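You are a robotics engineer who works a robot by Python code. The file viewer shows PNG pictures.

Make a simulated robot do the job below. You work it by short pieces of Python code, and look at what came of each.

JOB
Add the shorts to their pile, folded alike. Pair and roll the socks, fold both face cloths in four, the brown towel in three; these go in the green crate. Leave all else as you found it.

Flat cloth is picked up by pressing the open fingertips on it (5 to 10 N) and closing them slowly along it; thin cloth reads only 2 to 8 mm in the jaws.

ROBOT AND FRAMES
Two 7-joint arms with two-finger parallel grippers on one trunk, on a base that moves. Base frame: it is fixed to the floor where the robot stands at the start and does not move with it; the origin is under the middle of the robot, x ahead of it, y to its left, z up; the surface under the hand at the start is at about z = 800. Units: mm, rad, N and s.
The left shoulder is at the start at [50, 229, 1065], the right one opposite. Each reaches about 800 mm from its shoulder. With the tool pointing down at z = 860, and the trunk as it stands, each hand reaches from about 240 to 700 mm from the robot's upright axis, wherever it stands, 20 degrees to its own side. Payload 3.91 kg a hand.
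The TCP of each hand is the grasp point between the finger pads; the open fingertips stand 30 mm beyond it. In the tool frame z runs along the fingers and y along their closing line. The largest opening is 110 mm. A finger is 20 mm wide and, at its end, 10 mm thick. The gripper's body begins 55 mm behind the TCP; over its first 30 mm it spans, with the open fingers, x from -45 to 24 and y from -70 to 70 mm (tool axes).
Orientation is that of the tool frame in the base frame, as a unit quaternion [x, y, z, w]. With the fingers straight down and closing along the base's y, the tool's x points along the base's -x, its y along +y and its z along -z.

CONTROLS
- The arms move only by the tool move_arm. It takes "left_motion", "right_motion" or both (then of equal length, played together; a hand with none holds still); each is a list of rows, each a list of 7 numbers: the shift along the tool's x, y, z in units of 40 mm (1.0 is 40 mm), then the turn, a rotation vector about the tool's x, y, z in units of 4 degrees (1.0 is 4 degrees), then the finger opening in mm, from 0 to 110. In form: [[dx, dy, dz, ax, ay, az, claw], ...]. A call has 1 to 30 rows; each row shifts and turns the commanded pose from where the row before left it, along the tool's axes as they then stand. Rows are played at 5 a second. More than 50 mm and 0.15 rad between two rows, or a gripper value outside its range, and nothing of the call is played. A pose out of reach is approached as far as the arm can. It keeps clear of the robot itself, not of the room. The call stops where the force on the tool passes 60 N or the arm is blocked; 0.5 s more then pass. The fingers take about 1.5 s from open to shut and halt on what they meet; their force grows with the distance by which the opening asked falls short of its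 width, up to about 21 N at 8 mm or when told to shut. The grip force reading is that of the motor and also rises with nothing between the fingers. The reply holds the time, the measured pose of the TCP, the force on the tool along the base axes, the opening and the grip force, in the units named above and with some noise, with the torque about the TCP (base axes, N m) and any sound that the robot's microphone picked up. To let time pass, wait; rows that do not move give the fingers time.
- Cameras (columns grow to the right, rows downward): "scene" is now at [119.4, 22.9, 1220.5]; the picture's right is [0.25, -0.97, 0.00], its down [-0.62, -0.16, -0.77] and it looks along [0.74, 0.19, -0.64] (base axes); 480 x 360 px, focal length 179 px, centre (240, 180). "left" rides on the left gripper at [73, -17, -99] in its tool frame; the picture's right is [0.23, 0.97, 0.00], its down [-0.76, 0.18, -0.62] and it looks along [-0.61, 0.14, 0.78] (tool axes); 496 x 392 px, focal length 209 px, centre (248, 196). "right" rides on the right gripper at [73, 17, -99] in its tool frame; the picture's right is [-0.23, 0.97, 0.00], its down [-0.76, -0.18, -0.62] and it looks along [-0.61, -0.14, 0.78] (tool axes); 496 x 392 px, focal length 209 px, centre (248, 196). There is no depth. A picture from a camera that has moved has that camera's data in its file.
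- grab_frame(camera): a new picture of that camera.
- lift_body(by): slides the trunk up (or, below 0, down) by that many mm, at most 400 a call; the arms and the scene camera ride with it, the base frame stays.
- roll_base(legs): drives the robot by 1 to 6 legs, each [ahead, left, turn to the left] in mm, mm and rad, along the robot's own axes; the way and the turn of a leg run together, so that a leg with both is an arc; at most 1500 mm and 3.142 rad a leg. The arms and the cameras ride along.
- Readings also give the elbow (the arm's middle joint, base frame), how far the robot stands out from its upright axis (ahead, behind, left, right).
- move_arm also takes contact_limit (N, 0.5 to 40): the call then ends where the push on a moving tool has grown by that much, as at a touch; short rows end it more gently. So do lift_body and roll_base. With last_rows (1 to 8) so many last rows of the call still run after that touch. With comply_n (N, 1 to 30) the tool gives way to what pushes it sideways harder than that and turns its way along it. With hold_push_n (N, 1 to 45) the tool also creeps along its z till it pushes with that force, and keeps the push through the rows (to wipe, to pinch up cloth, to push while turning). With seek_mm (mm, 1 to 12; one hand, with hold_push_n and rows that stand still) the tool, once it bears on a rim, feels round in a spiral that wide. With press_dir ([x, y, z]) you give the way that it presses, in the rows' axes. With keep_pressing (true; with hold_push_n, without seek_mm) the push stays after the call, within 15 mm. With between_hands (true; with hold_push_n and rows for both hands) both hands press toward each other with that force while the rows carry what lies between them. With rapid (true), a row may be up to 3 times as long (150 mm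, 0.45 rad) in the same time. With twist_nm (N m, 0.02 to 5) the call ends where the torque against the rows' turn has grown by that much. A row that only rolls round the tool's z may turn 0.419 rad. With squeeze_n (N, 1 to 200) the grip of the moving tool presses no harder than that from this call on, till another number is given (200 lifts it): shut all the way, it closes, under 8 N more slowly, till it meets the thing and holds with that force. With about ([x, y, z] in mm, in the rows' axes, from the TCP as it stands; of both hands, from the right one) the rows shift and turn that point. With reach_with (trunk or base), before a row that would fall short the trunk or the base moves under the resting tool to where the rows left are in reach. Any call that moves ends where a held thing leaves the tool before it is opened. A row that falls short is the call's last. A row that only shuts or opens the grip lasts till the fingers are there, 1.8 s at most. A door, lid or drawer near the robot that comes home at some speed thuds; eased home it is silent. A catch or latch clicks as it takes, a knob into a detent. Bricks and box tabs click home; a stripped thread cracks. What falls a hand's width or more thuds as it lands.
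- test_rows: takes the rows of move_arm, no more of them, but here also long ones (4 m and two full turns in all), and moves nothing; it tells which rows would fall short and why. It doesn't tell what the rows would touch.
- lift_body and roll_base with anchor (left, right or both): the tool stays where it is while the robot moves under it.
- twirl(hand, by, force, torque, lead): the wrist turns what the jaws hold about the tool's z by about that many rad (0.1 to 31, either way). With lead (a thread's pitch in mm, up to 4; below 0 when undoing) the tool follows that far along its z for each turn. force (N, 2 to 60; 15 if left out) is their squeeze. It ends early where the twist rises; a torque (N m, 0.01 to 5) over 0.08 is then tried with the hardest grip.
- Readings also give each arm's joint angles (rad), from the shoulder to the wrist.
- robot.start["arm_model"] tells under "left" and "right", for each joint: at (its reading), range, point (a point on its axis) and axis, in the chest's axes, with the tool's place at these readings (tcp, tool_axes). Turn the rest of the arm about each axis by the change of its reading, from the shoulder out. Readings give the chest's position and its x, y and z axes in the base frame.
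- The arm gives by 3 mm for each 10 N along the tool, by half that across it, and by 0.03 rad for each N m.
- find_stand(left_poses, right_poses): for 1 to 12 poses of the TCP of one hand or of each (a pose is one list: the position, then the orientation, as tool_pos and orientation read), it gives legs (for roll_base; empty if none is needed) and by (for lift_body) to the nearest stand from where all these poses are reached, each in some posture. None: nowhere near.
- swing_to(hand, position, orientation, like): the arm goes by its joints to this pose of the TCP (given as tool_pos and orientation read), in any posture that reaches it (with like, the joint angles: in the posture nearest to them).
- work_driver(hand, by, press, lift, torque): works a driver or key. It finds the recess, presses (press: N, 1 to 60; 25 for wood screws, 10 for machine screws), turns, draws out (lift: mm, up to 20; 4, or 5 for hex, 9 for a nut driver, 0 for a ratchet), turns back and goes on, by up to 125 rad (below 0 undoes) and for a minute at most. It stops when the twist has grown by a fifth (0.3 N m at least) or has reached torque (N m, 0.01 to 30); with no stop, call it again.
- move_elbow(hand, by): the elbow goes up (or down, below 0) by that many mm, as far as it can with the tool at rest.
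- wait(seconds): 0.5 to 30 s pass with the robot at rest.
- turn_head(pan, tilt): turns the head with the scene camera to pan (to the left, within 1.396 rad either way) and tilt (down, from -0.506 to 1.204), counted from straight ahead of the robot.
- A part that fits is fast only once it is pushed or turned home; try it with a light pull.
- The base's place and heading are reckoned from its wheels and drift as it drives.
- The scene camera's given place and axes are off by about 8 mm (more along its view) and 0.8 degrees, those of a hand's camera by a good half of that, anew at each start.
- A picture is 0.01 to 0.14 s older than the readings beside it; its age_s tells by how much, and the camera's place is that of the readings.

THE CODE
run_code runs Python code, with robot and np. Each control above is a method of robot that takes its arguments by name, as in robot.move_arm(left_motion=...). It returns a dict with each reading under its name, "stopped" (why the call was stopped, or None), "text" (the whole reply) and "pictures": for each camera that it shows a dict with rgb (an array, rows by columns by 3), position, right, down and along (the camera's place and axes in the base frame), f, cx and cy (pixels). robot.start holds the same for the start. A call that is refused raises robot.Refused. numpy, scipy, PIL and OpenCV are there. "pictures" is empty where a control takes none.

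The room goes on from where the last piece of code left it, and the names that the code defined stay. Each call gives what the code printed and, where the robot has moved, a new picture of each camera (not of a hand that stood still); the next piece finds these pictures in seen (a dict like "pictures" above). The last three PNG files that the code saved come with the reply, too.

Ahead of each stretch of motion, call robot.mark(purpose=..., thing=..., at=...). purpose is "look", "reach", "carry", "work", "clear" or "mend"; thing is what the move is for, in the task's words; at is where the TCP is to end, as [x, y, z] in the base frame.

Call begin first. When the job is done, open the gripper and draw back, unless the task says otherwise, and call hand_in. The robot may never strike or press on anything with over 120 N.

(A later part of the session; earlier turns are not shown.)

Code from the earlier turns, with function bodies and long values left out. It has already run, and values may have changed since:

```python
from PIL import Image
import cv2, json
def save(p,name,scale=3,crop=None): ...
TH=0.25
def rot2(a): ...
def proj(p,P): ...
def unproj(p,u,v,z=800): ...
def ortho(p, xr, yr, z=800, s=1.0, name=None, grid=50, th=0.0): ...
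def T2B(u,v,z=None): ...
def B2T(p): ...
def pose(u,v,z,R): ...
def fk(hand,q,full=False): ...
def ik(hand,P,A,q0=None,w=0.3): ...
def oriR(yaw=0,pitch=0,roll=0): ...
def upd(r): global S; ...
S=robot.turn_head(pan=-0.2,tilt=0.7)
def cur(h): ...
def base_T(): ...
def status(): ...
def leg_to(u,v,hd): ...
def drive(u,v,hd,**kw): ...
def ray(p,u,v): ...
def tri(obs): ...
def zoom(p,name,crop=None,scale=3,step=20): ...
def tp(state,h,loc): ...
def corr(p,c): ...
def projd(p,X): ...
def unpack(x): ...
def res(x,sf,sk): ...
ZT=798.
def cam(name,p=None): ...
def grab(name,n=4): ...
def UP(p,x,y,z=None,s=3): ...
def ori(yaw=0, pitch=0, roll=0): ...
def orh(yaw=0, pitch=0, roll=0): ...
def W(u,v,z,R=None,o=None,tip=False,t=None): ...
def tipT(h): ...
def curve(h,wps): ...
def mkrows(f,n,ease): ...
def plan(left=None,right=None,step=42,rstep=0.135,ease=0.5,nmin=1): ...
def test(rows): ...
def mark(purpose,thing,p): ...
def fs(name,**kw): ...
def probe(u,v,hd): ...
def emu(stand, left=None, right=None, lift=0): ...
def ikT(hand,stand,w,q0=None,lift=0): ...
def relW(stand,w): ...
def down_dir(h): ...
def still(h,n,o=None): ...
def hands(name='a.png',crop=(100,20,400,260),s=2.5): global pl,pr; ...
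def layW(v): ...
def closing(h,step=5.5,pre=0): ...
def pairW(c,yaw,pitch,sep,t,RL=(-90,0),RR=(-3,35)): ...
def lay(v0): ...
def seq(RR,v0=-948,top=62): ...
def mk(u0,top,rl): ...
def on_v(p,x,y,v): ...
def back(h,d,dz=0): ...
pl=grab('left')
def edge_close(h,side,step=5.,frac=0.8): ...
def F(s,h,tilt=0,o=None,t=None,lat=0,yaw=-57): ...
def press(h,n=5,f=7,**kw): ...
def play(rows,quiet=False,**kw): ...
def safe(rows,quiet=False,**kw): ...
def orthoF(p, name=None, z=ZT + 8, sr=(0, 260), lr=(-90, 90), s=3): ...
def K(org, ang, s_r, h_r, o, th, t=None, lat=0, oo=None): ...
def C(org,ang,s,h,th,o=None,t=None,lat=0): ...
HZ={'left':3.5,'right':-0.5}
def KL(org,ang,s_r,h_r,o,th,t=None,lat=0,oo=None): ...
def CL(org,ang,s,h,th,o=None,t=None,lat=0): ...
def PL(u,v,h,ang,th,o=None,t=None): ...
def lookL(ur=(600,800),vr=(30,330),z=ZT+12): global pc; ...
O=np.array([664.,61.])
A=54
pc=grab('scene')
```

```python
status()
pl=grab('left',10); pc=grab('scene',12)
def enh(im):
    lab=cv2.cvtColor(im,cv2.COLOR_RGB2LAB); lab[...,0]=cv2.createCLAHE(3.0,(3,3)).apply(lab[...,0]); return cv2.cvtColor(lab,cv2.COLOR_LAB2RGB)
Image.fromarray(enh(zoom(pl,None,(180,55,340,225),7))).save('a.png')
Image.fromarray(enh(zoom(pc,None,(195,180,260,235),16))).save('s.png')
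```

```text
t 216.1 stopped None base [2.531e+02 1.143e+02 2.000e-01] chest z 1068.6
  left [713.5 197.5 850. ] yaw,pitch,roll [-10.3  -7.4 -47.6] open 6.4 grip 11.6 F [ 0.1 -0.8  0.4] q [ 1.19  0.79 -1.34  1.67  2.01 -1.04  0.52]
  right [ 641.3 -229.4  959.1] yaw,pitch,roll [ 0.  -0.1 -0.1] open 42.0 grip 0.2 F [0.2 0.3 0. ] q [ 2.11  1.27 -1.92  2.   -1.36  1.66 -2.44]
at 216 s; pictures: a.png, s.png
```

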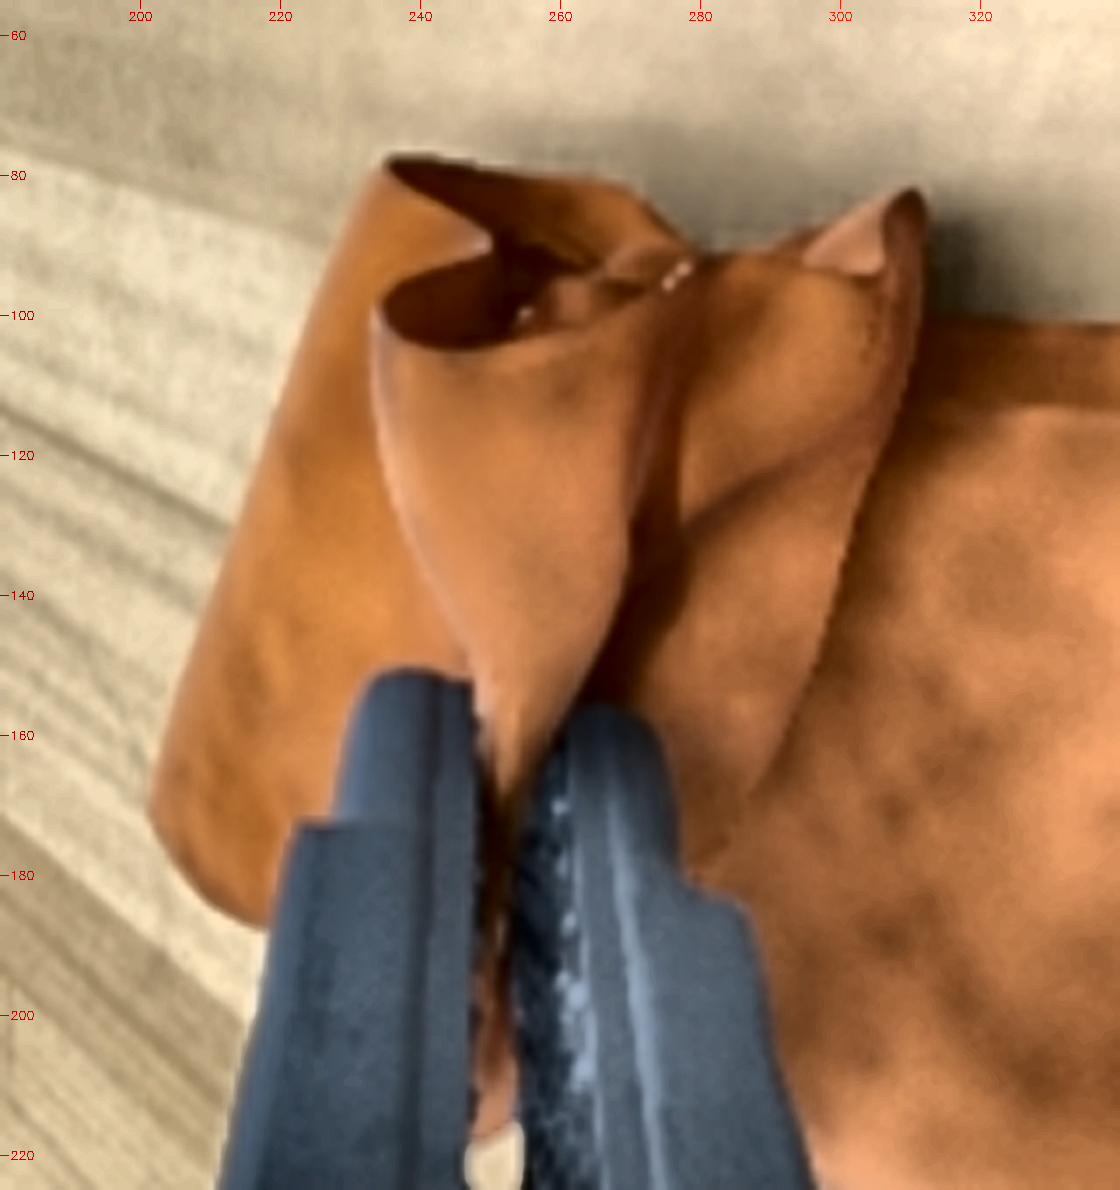

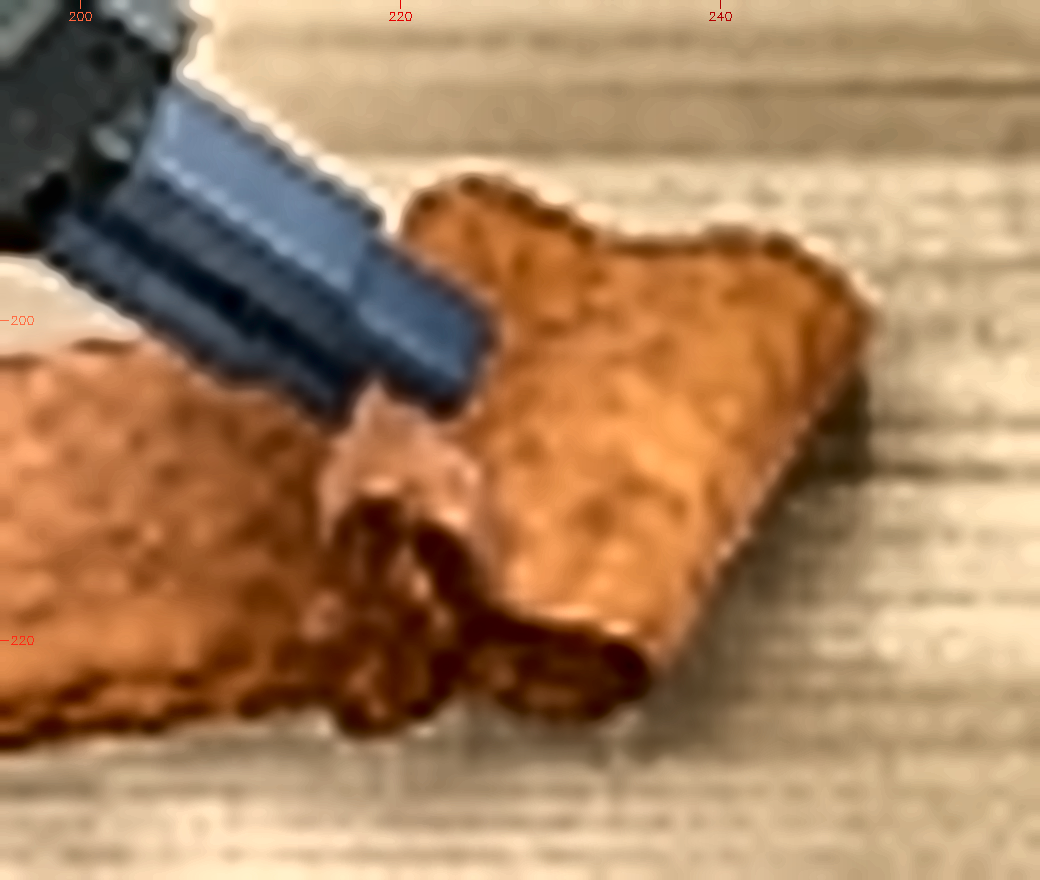

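```python
mark('mend','the socks',(698,128,ZT+80))
r=safe(plan(left=[PL(705,150,54,79,46,t=0.45),PL(691,106,60,70,44,t=1)],step=14,rstep=0.12,ease=0.3))
def close_look():
    global pl,pc
    pl=grab('left',6); pc=grab('scene',8)
    c=proj(pc,T2B(*tipT('left')))[0].astype(int)
    a=enh(zoom(pl,None,(170,45,370,235),4)); b=enh(zoom(pc,None,(c[0]-38,c[1]-28,c[0]+38,c[1]+48),10))
    Image.fromarray(np.hstack([a,b])).save('a.png')
close_look()
```

```text
t 218.0 stopped None base [2.531e+02 1.143e+02 2.000e-01] chest z 1067.8
  left [698.  125.6 883. ] yaw,pitch,roll [-27.  -18.7 -40.9] open 6.4 grip 11.6 F [ 0.3 -1.1  0.4] q [ 1.32  0.56 -1.38  1.6   2.01 -1.19  0.54]
  right [ 641.4 -229.3  959.1] yaw,pitch,roll [ 0.  -0.1 -0.2] open 42.0 grip 0.1 F [0.  0.4 0. ] q [ 2.11  1.27 -1.92  1.99 -1.36  1.66 -2.44]
at 218 s; pictures: scene, left, a.png
```

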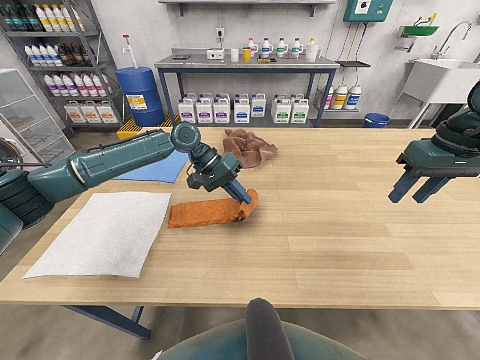

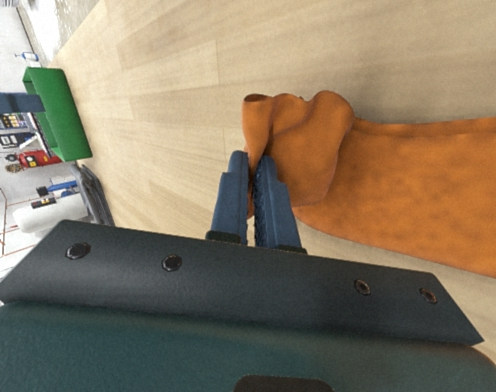

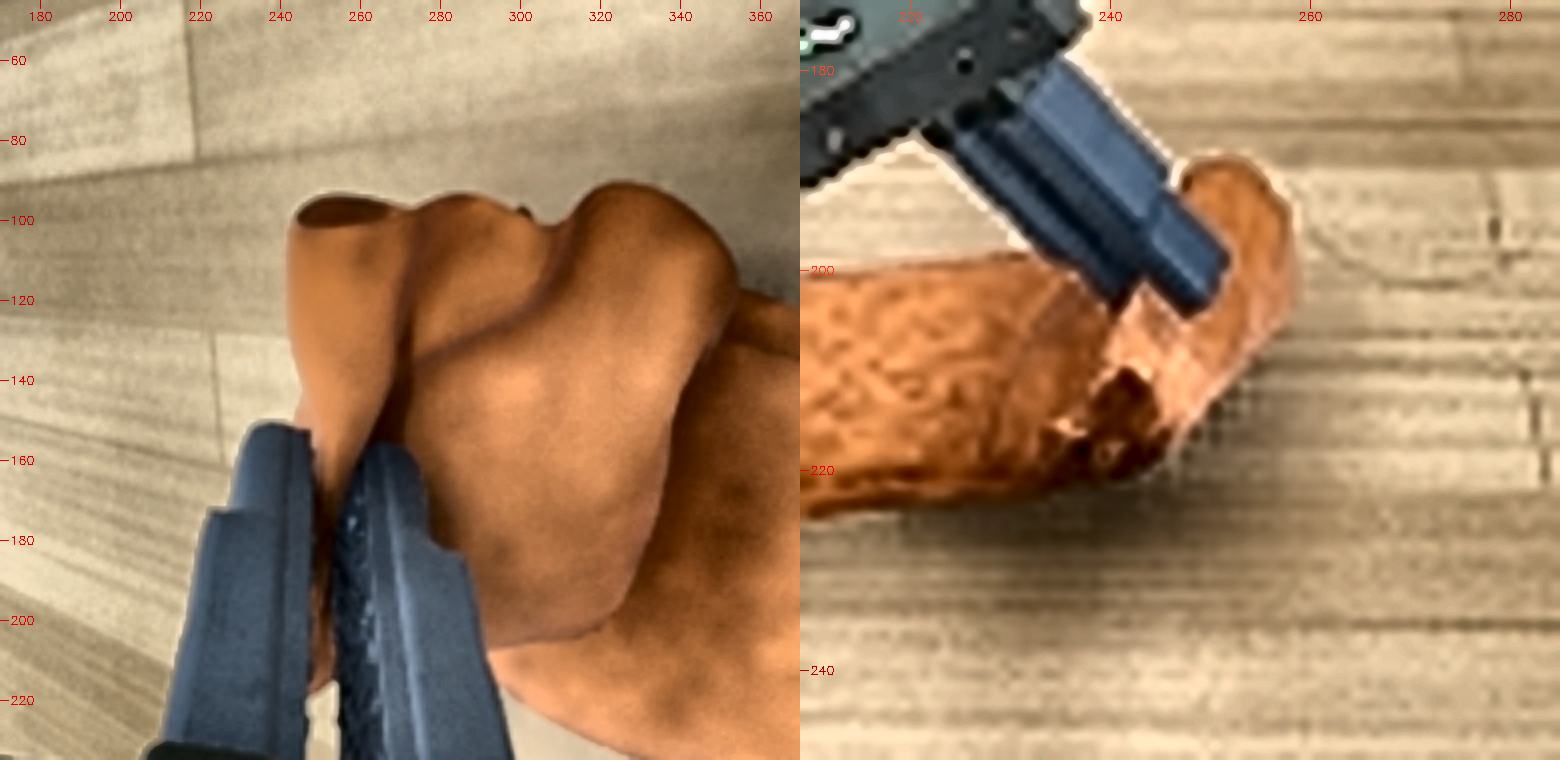

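```python
mark('work','the socks',(708,172,ZT+48))
r=safe(plan(left=[PL(692,108,42,71,47,t=0.3),PL(698,128,33,75,49,t=0.65),PL(704,150,25,80,50,t=1)],step=8,rstep=0.12,ease=0.3))
close_look()
```

```text
t 221.0 stopped None base [2.531e+02 1.143e+02 2.000e-01] chest z 1068.7
  left [708.8 172.3 845.4] yaw,pitch,roll [-15.4 -11.5 -48.8] open 6.4 grip 11.1 F [-0.2 -1.4  0. ] q [ 1.19  0.73 -1.36  1.64  2.03 -1.03  0.48]
  right [ 641.2 -229.4  959. ] yaw,pitch,roll [ 0.  -0.1 -0.1] open 42.0 grip 0.1 F [0.3 0.4 0.1] q [ 2.11  1.27 -1.92  2.   -1.36  1.66 -2.44]
at 221 s; pictures: scene, left, a.png
```

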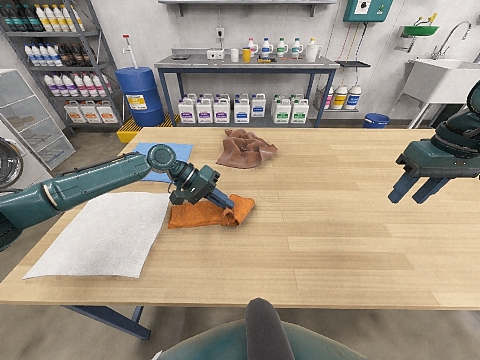

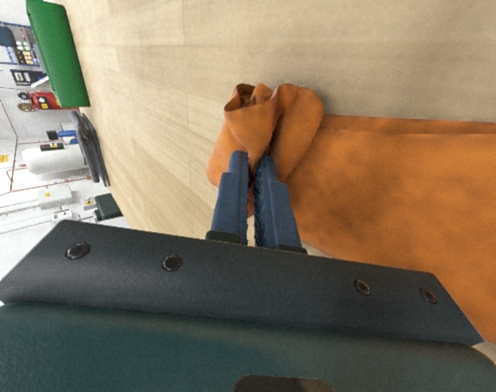

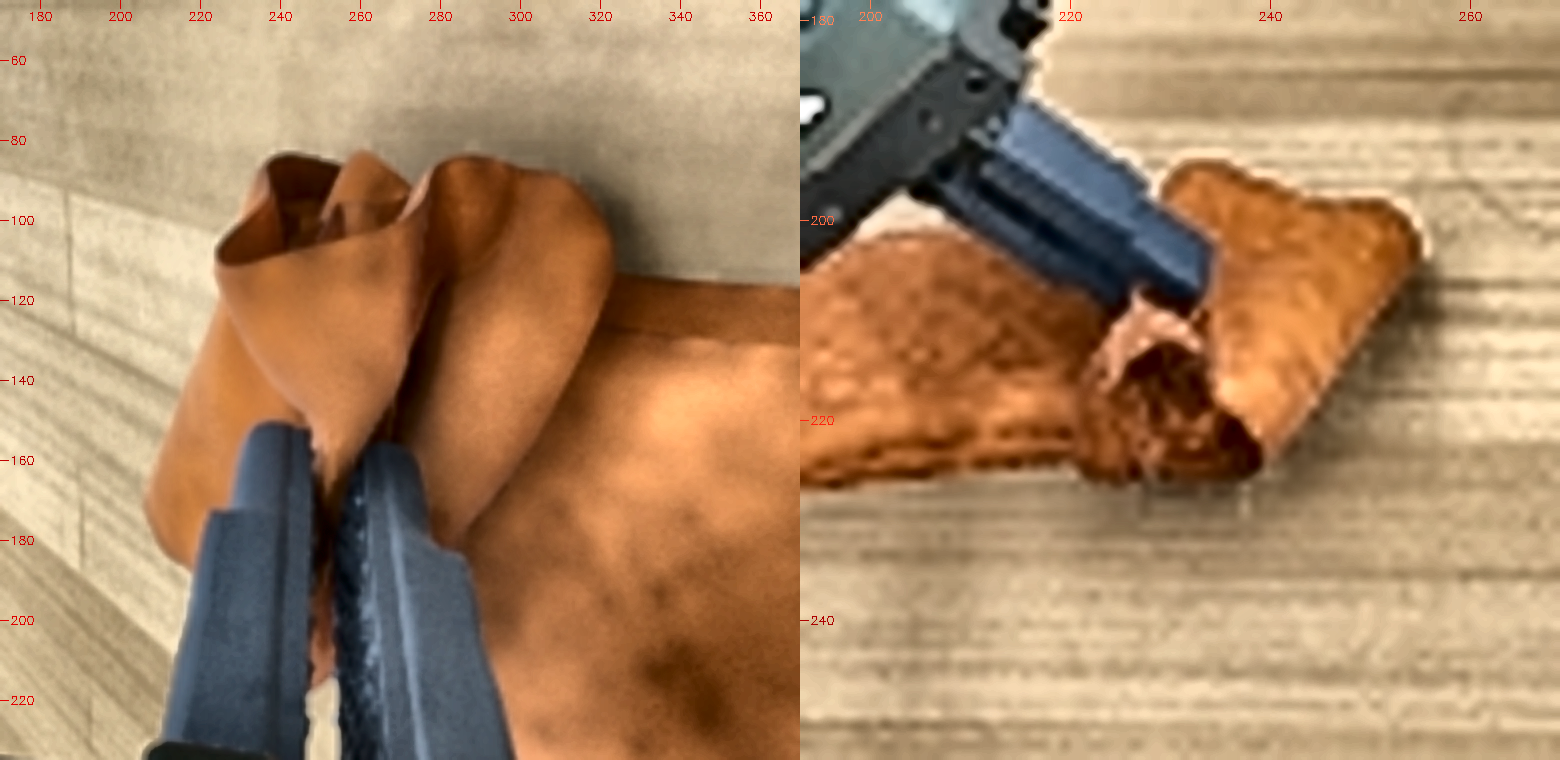

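```python
r=safe(plan(left=[PL(705,158,26,80,49,o=15,t=0.2),PL(709,182,35,80,43,o=17,t=0.42),PL(707,176,66,78,20,o=26,t=0.7),PL(698,112,66,75,-6,o=34,t=1)],step=20,rstep=0.14,ease=0.2))
lookL(vr=(40,340))
Image.fromarray(enh(zoom(pc,None,(195,180,270,240),12))).save('s.png')
```

```text
t 224.8 stopped None base [2.531e+02 1.143e+02 2.000e-01] chest z 1065.8
  left [696.4 108.4 897.9] yaw,pitch,roll [-15.1   1.6   6. ] open 35.2 grip 0.0 F [0.7 0.7 0.1] q [ 1.69  0.18 -1.65  1.55  1.64 -1.61  1.09]
  right [ 641.3 -229.3  959. ] yaw,pitch,roll [ 0.  -0.1 -0.2] open 42.0 grip 0.0 F [0.1 0.2 0. ] q [ 2.12  1.27 -1.92  1.99 -1.36  1.67 -2.44]
at 225 s; pictures: scene, left, a.png, o1.png, s.png
```

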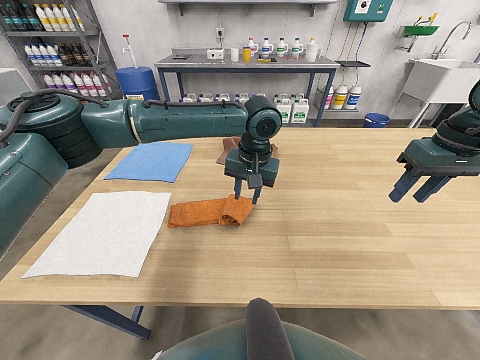

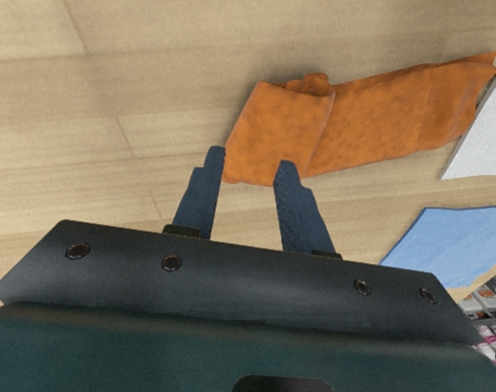

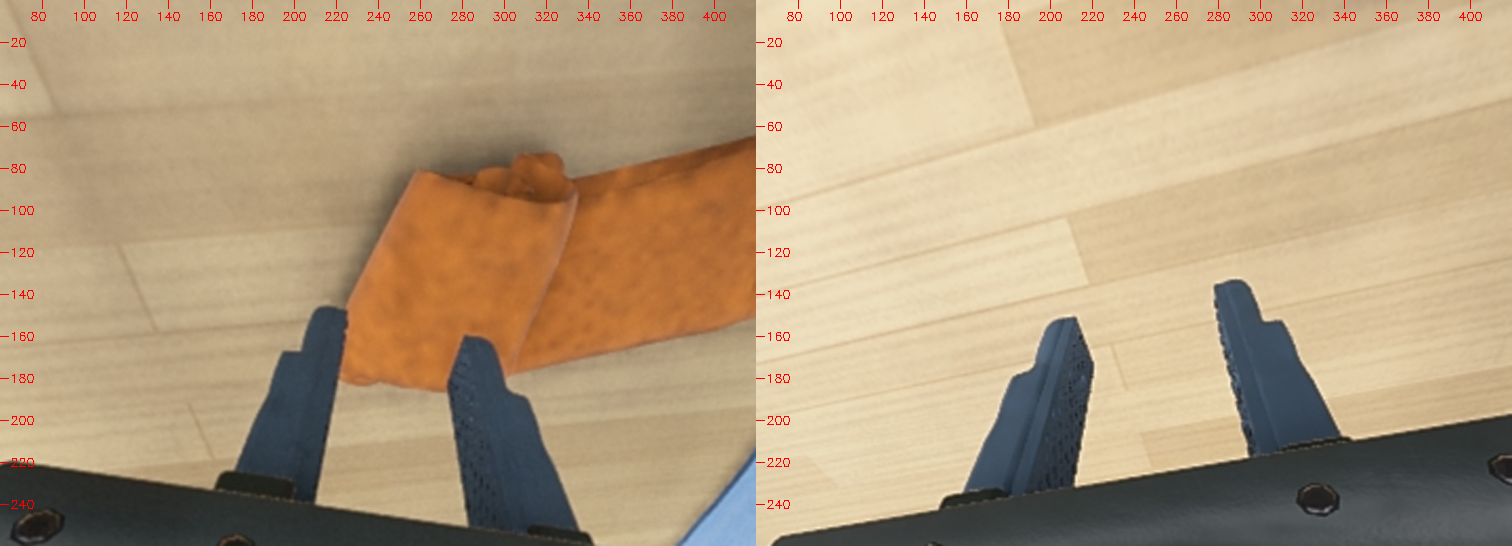

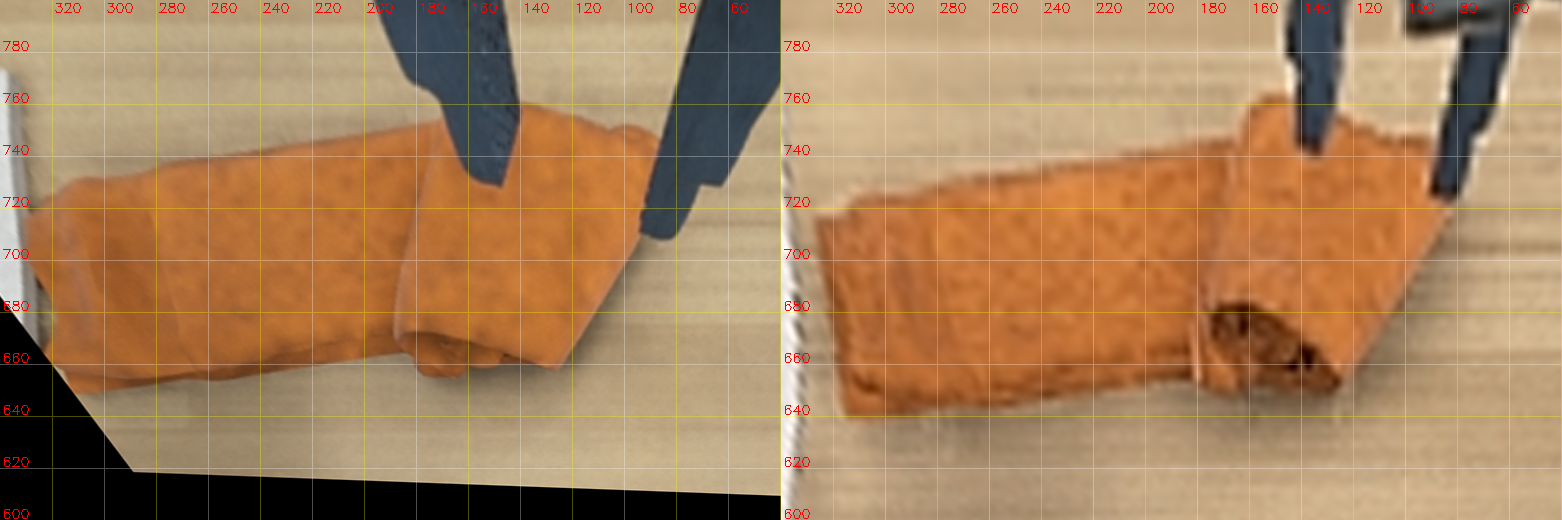

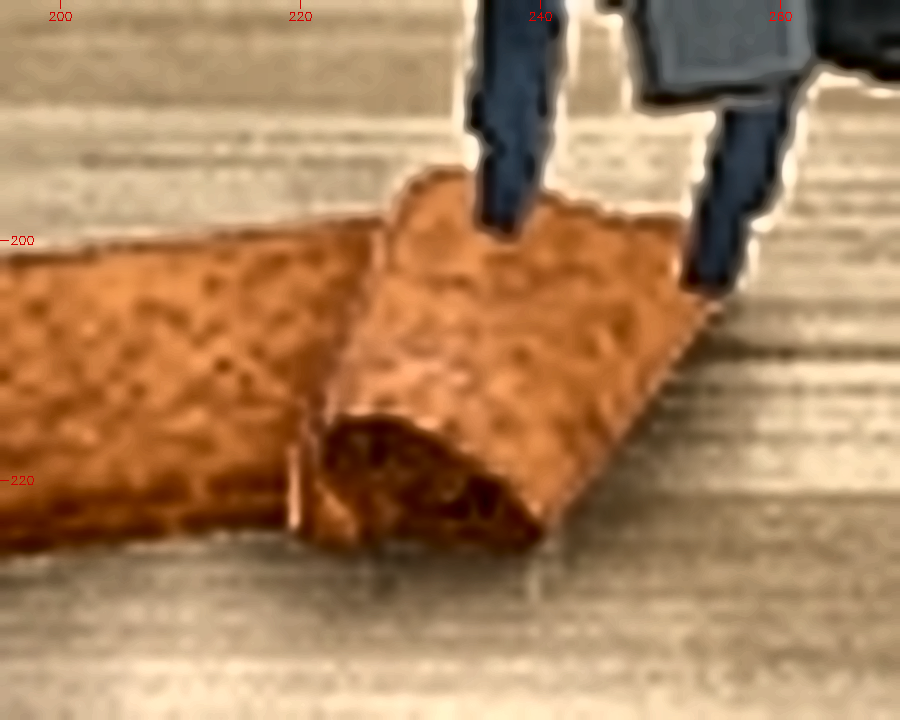

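```python
O=np.array([707.,157.]);A=78
mark('work','the socks',(703,150,ZT+50))
r=safe(plan(left=[KL(O,A,-30,48,62,-8),KL(O,A,-29,9,62,-8)],step=16,rstep=0.13,ease=0.3),quiet=True);print(S['left_contact_force'])
hands('b.png',crop=(60,0,420,260),s=2.1)
r=safe(plan(left=[KL(O,A,-19,8,40,-10,t=0.5),KL(O,A,-9,8,18,-12,t=1)],nmin=7,ease=0))
close_look()
```

```text
[0.3, 0.9, 3.0]
t 228.3 stopped None base [2.531e+02 1.143e+02 2.000e-01] chest z 1068.9
  left [705.6 149.2 841.8] yaw,pitch,roll [-12.4   2.4  11.6] open 17.2 grip 0.5 F [-0.1 -0.6  7.4] q [ 1.62  0.23 -1.76  1.57  1.53 -1.58  1.12]
  right [ 640.9 -229.5  959.1] yaw,pitch,roll [ 0.  -0.1 -0.1] open 42.0 grip 0.1 F [0.1 0.1 0.1] q [ 2.11  1.27 -1.92  2.   -1.36  1.66 -2.44]
at 228 s; pictures: scene, left, b.png, a.png
```

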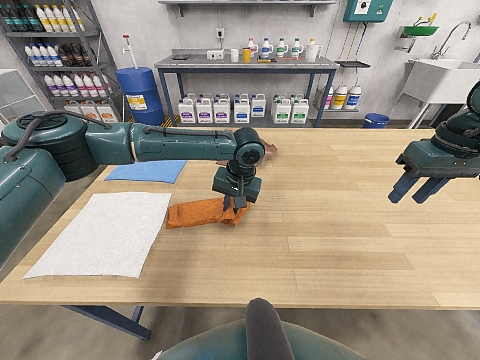

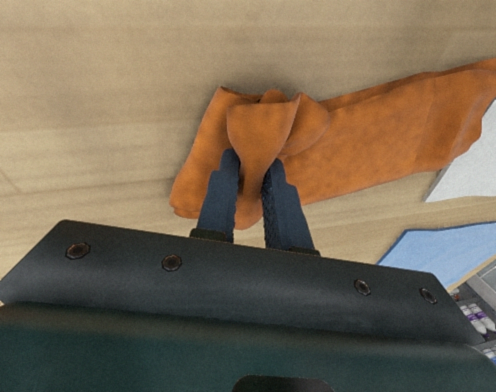

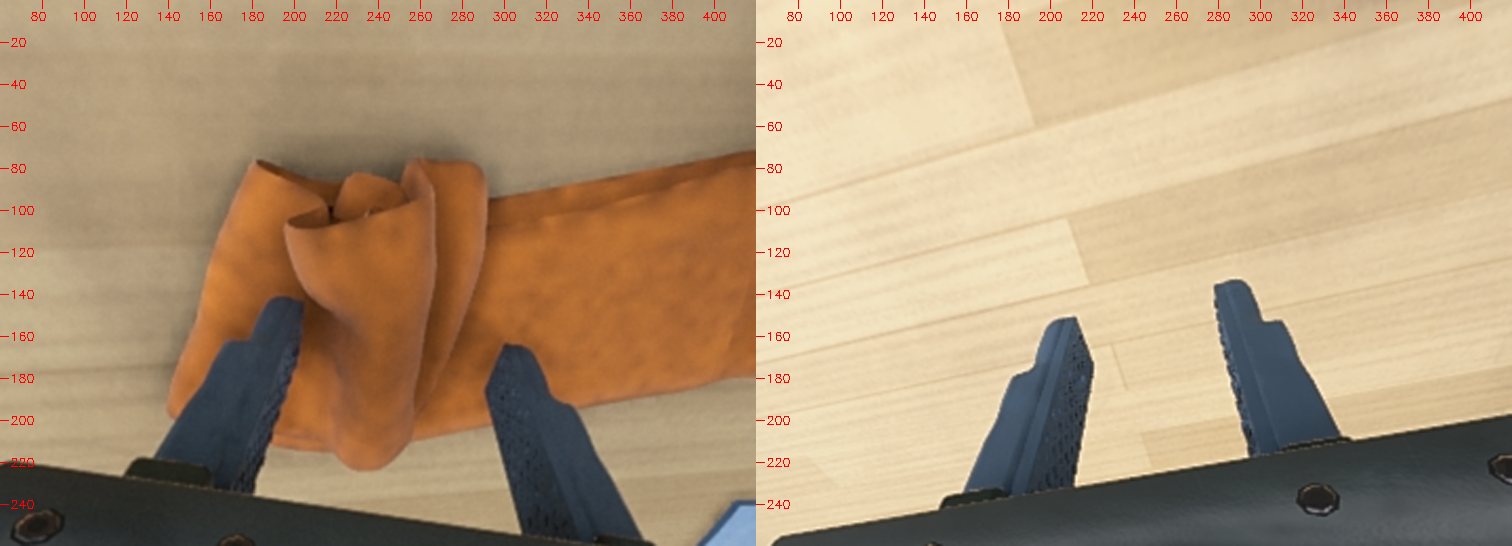

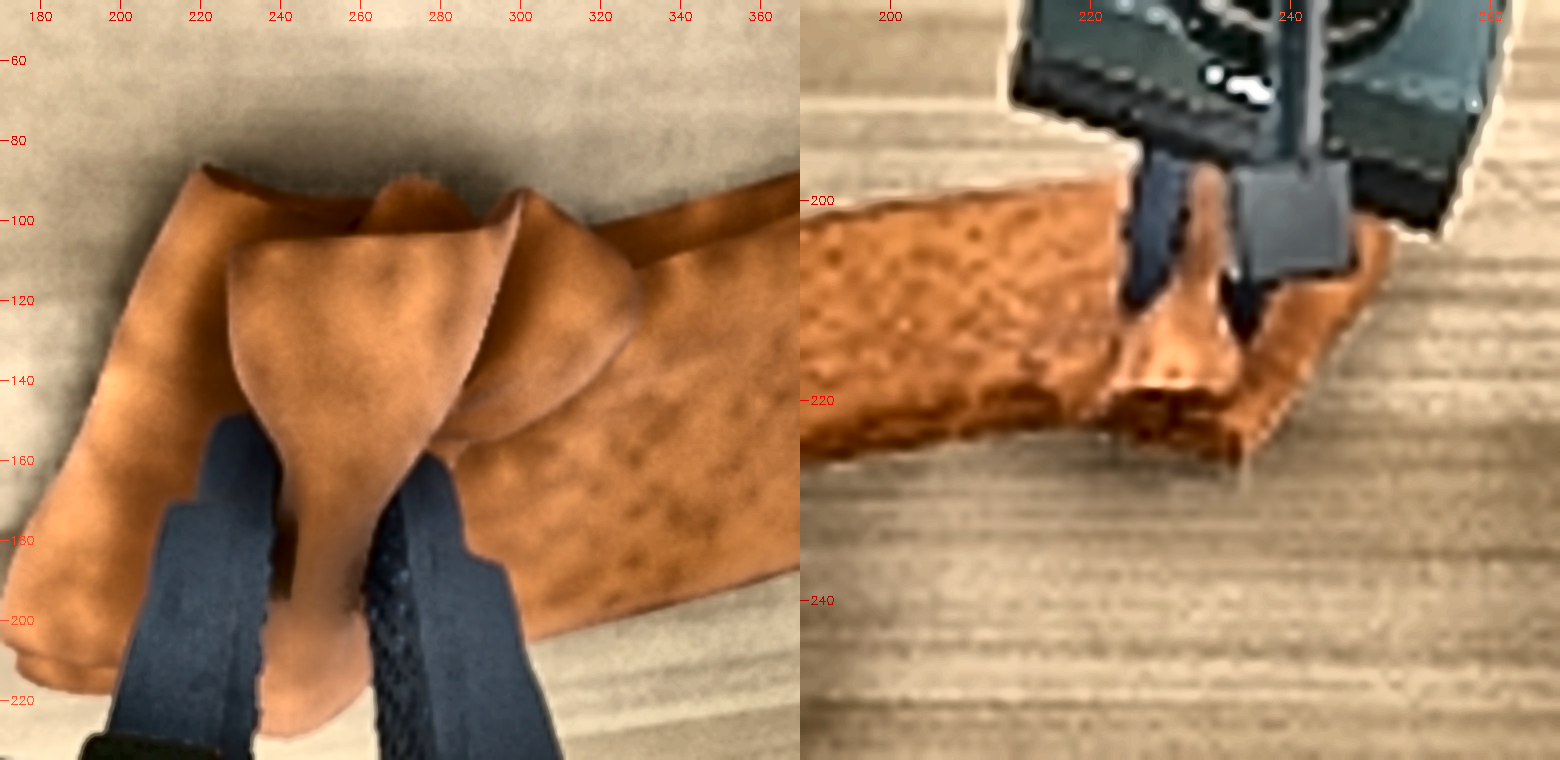

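```python
status()
```

```text
t 228.3 stopped None base [2.531e+02 1.143e+02 2.000e-01] chest z 1068.9
  left [705.6 149.2 841.8] yaw,pitch,roll [-12.4   2.4  11.6] open 17.2 grip 0.5 F [-0.1 -0.6  7.4] q [ 1.62  0.23 -1.76  1.57  1.53 -1.58  1.12]
  right [ 640.9 -229.5  959.1] yaw,pitch,roll [ 0.  -0.1 -0.1] open 42.0 grip 0.1 F [0.1 0.1 0.1] q [ 2.11  1.27 -1.92  2.   -1.36  1.66 -2.44]
at 228 s; pictures: none, as the robot has not moved
```

```python
close_look()
pc=grab('scene',8)
save(enh(zoom(pc,None,(0,0,480,360),2.5)),'b.png') if False else Image.fromarray(enh(zoom(pc,None,(0,0,480,360),2.5))).save('b.png')
Image.fromarray(enh(zoom(pl,None,(0,0,496,392),2.2))).save('c.png')
```

```text
at 228 s; pictures: a.png, b.png, c.png
```

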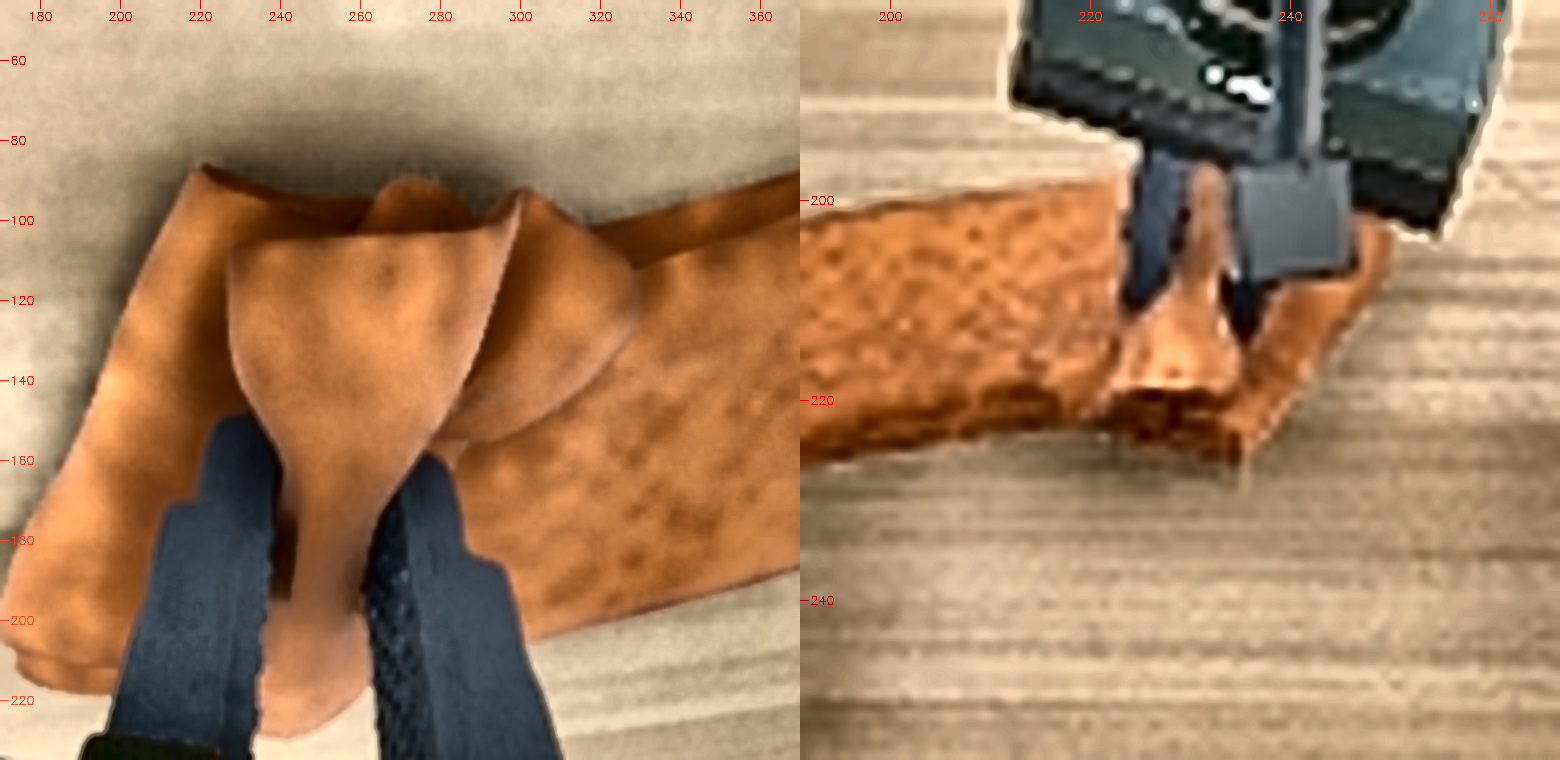

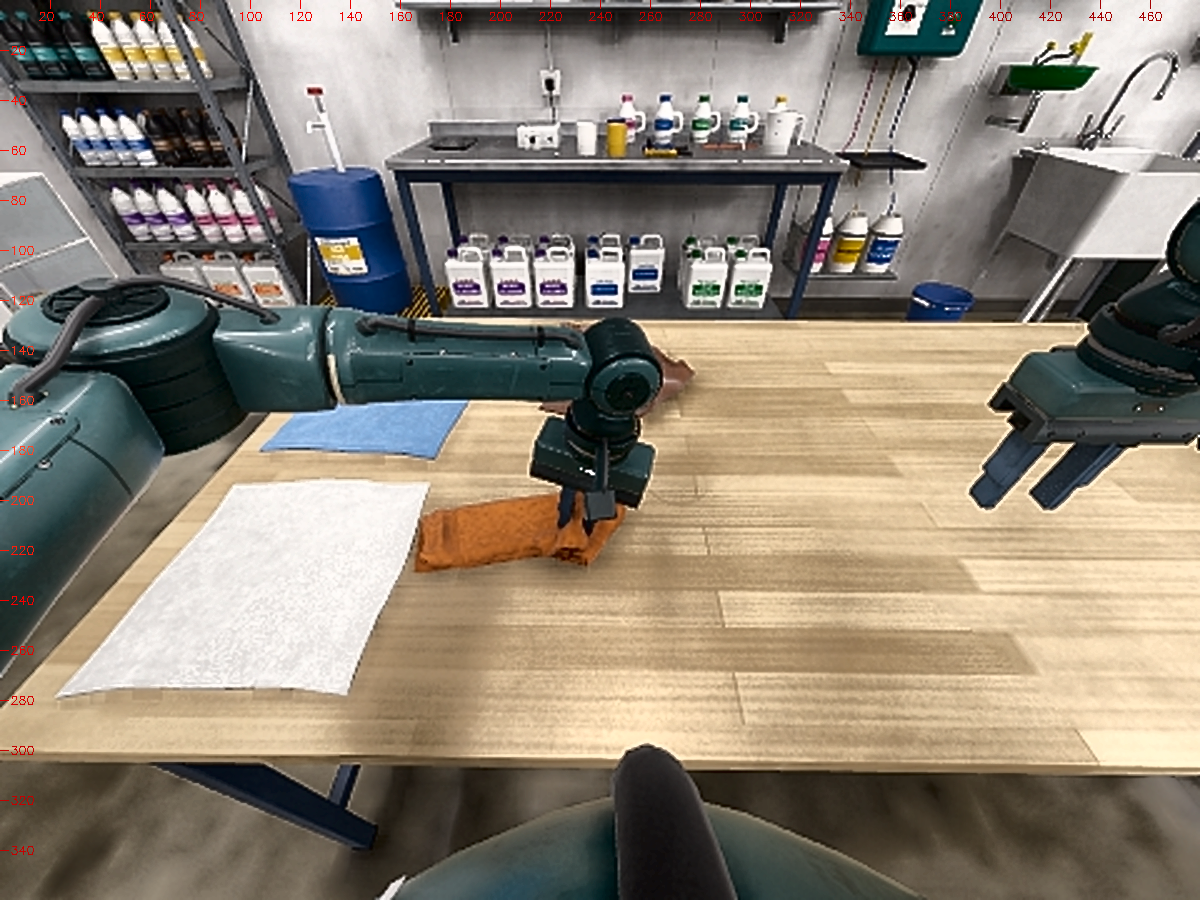

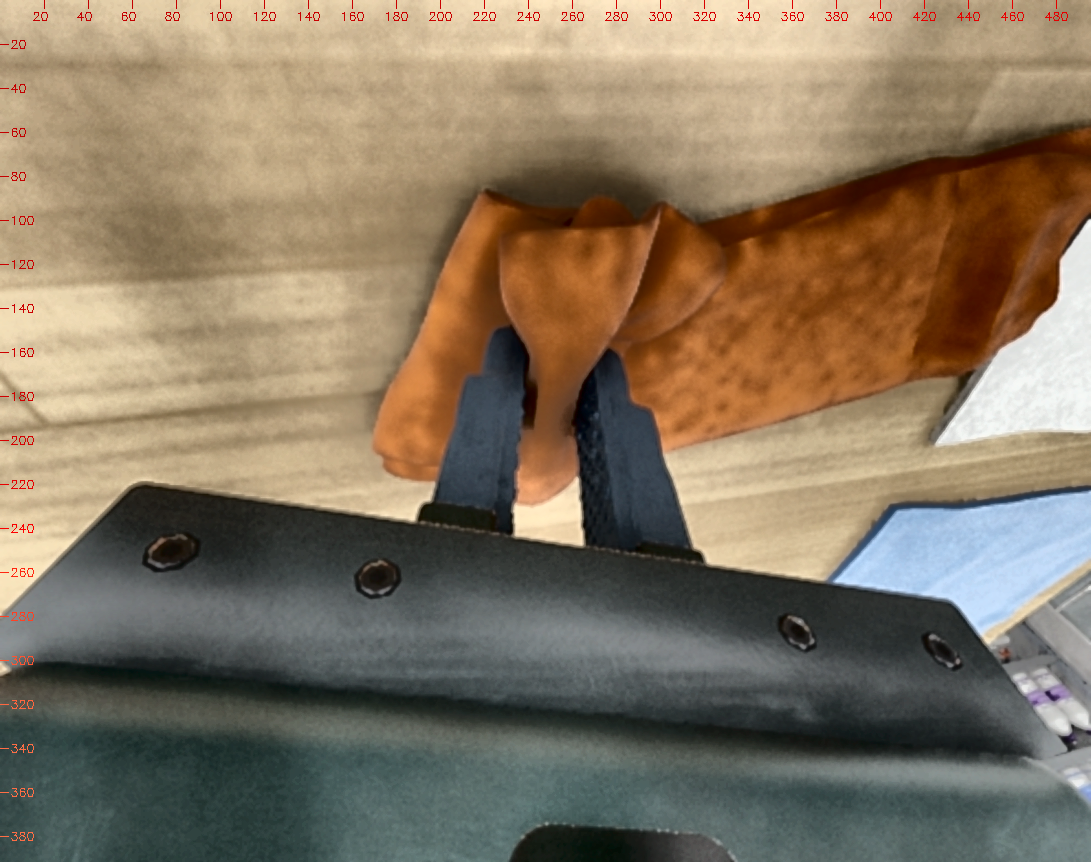

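```python
lookL(ur=(620,800),vr=(70,360))
print(tipT('left'))
print([ (j['range']) for j in robot.start['arm_model']['left']['joints']] if 'joints' in robot.start['arm_model']['left'] else robot.start['arm_model']['left'])
```

```text
[706.87108456 155.18101281 812.43644101]
{'at': [1.96716, 0.88925, -1.79245, 1.45316, 1.80327, -1.6921, 0.55624], 'range': [[-1.15192, 2.96706], [-0.40143, 2.56563], [-2.56563, 2.56563], [0.03491, 2.51327], [-2.86234, 2.86234], [-2.00713, 2.00713], [-3.00197, 3.00197]], 'point': [[50.0, 164.6, 0.0], [50.0, 229.0, 0.0], [104.0, 301.2, 22.6], [245.8, 457.5, 77.2], [336.8, 424.5, 93.1], [509.5, 318.6, 117.1], [509.4, 318.8, 62.1]], 'axis': [[0.0, -1.0, 0.0], [-0.3861, 0.0, 0.9225], [-0.5811, -0.7766, -0.2432], [0.2191, 0.1385, -0.9658], [-0.8465, 0.5192, -0.1176], [-0.5226, -0.8526, -0.0022], [0.0017, -0.0036, 1.0]], 'slides': [False, False, False, False, False, False, False], 'tcp': [509.2, 319.3, -72.9], 'tool_axes': [[-1.0, -0.0064, 0.0017], [-0.0064, 1.0, 0.0036], [-0.0017, 0.0036, -1.0]]}
at 228 s; pictures: a.png, o1.png
```

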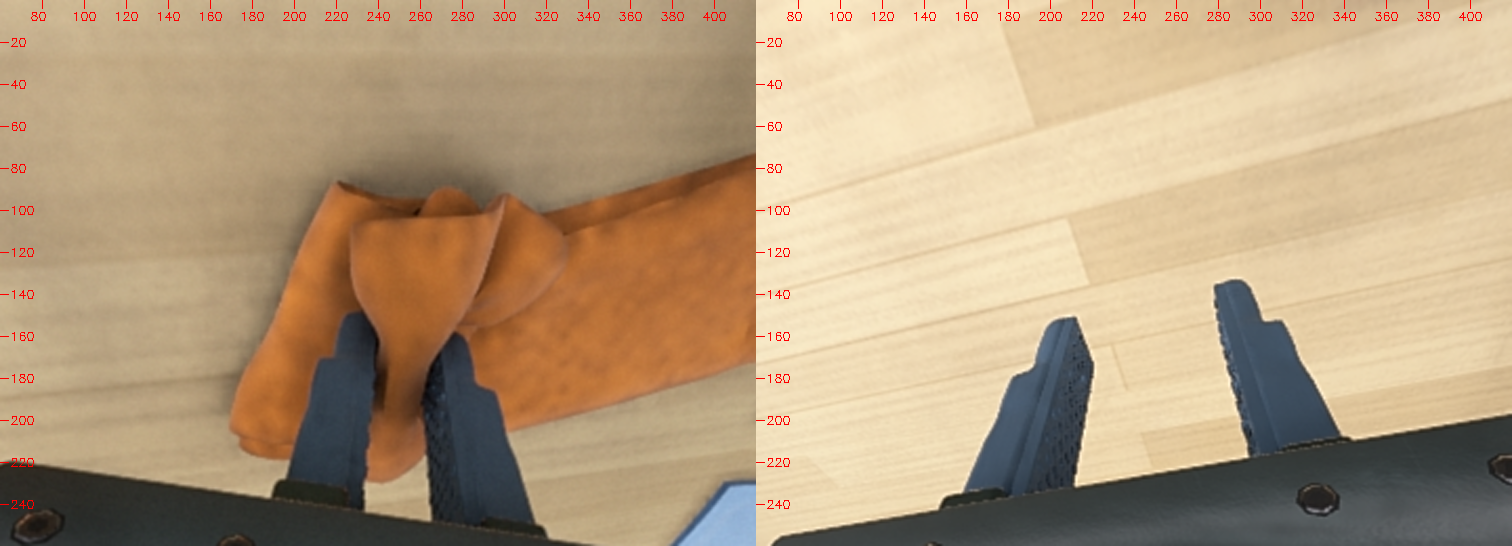

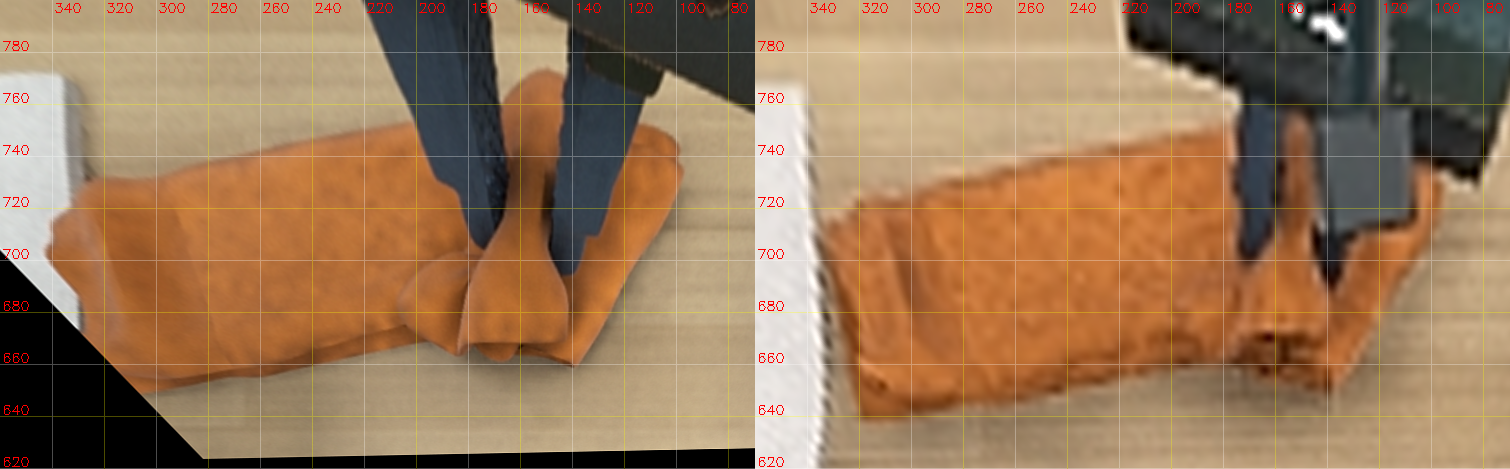

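```python
mark('work','socks: roll them up',(705,150,ZT+45))
rows=plan(left=[PL(707,153,15,79,-8,o=10,t=0.12),PL(707,144,30,83,14,o=10,t=0.36),PL(706,122,45,88,48,o=10,t=0.68),PL(706,122,34,90,50,o=10,t=0.83),PL(705,136,25,90,50,o=10,t=1.0)],step=12,rstep=0.11,ease=0.3)
print(len(rows['left']))
r=safe(rows)
close_look()
a=ortho(pl,(620,800),(70,360),z=ZT+12,s=2.6,th=TH,grid=20);b=ortho(pc,(620,800),(70,360),z=ZT+12,s=2.6,th=TH,grid=20)
Image.fromarray(np.hstack([a,b])).save('o1.png')
```

```text
20
t 232.8 stopped None base [2.531e+02 1.143e+02 2.000e-01] chest z 1067.9
  left [705.2 160.4 843.1] yaw,pitch,roll [  0.3   0.3 -49.7] open 11.0 grip 1.9 F [-0.2 -1.1  0. ] q [ 1.16  0.76 -1.36  1.77  1.87 -0.87  0.74]
  right [ 641.4 -229.4  959. ] yaw,pitch,roll [ 0.  -0.1 -0.1] open 42.0 grip 0.0 F [0.  0.2 0.1] q [ 2.11  1.27 -1.92  2.   -1.36  1.66 -2.44]
at 233 s; pictures: scene, left, a.png, o1.png
```

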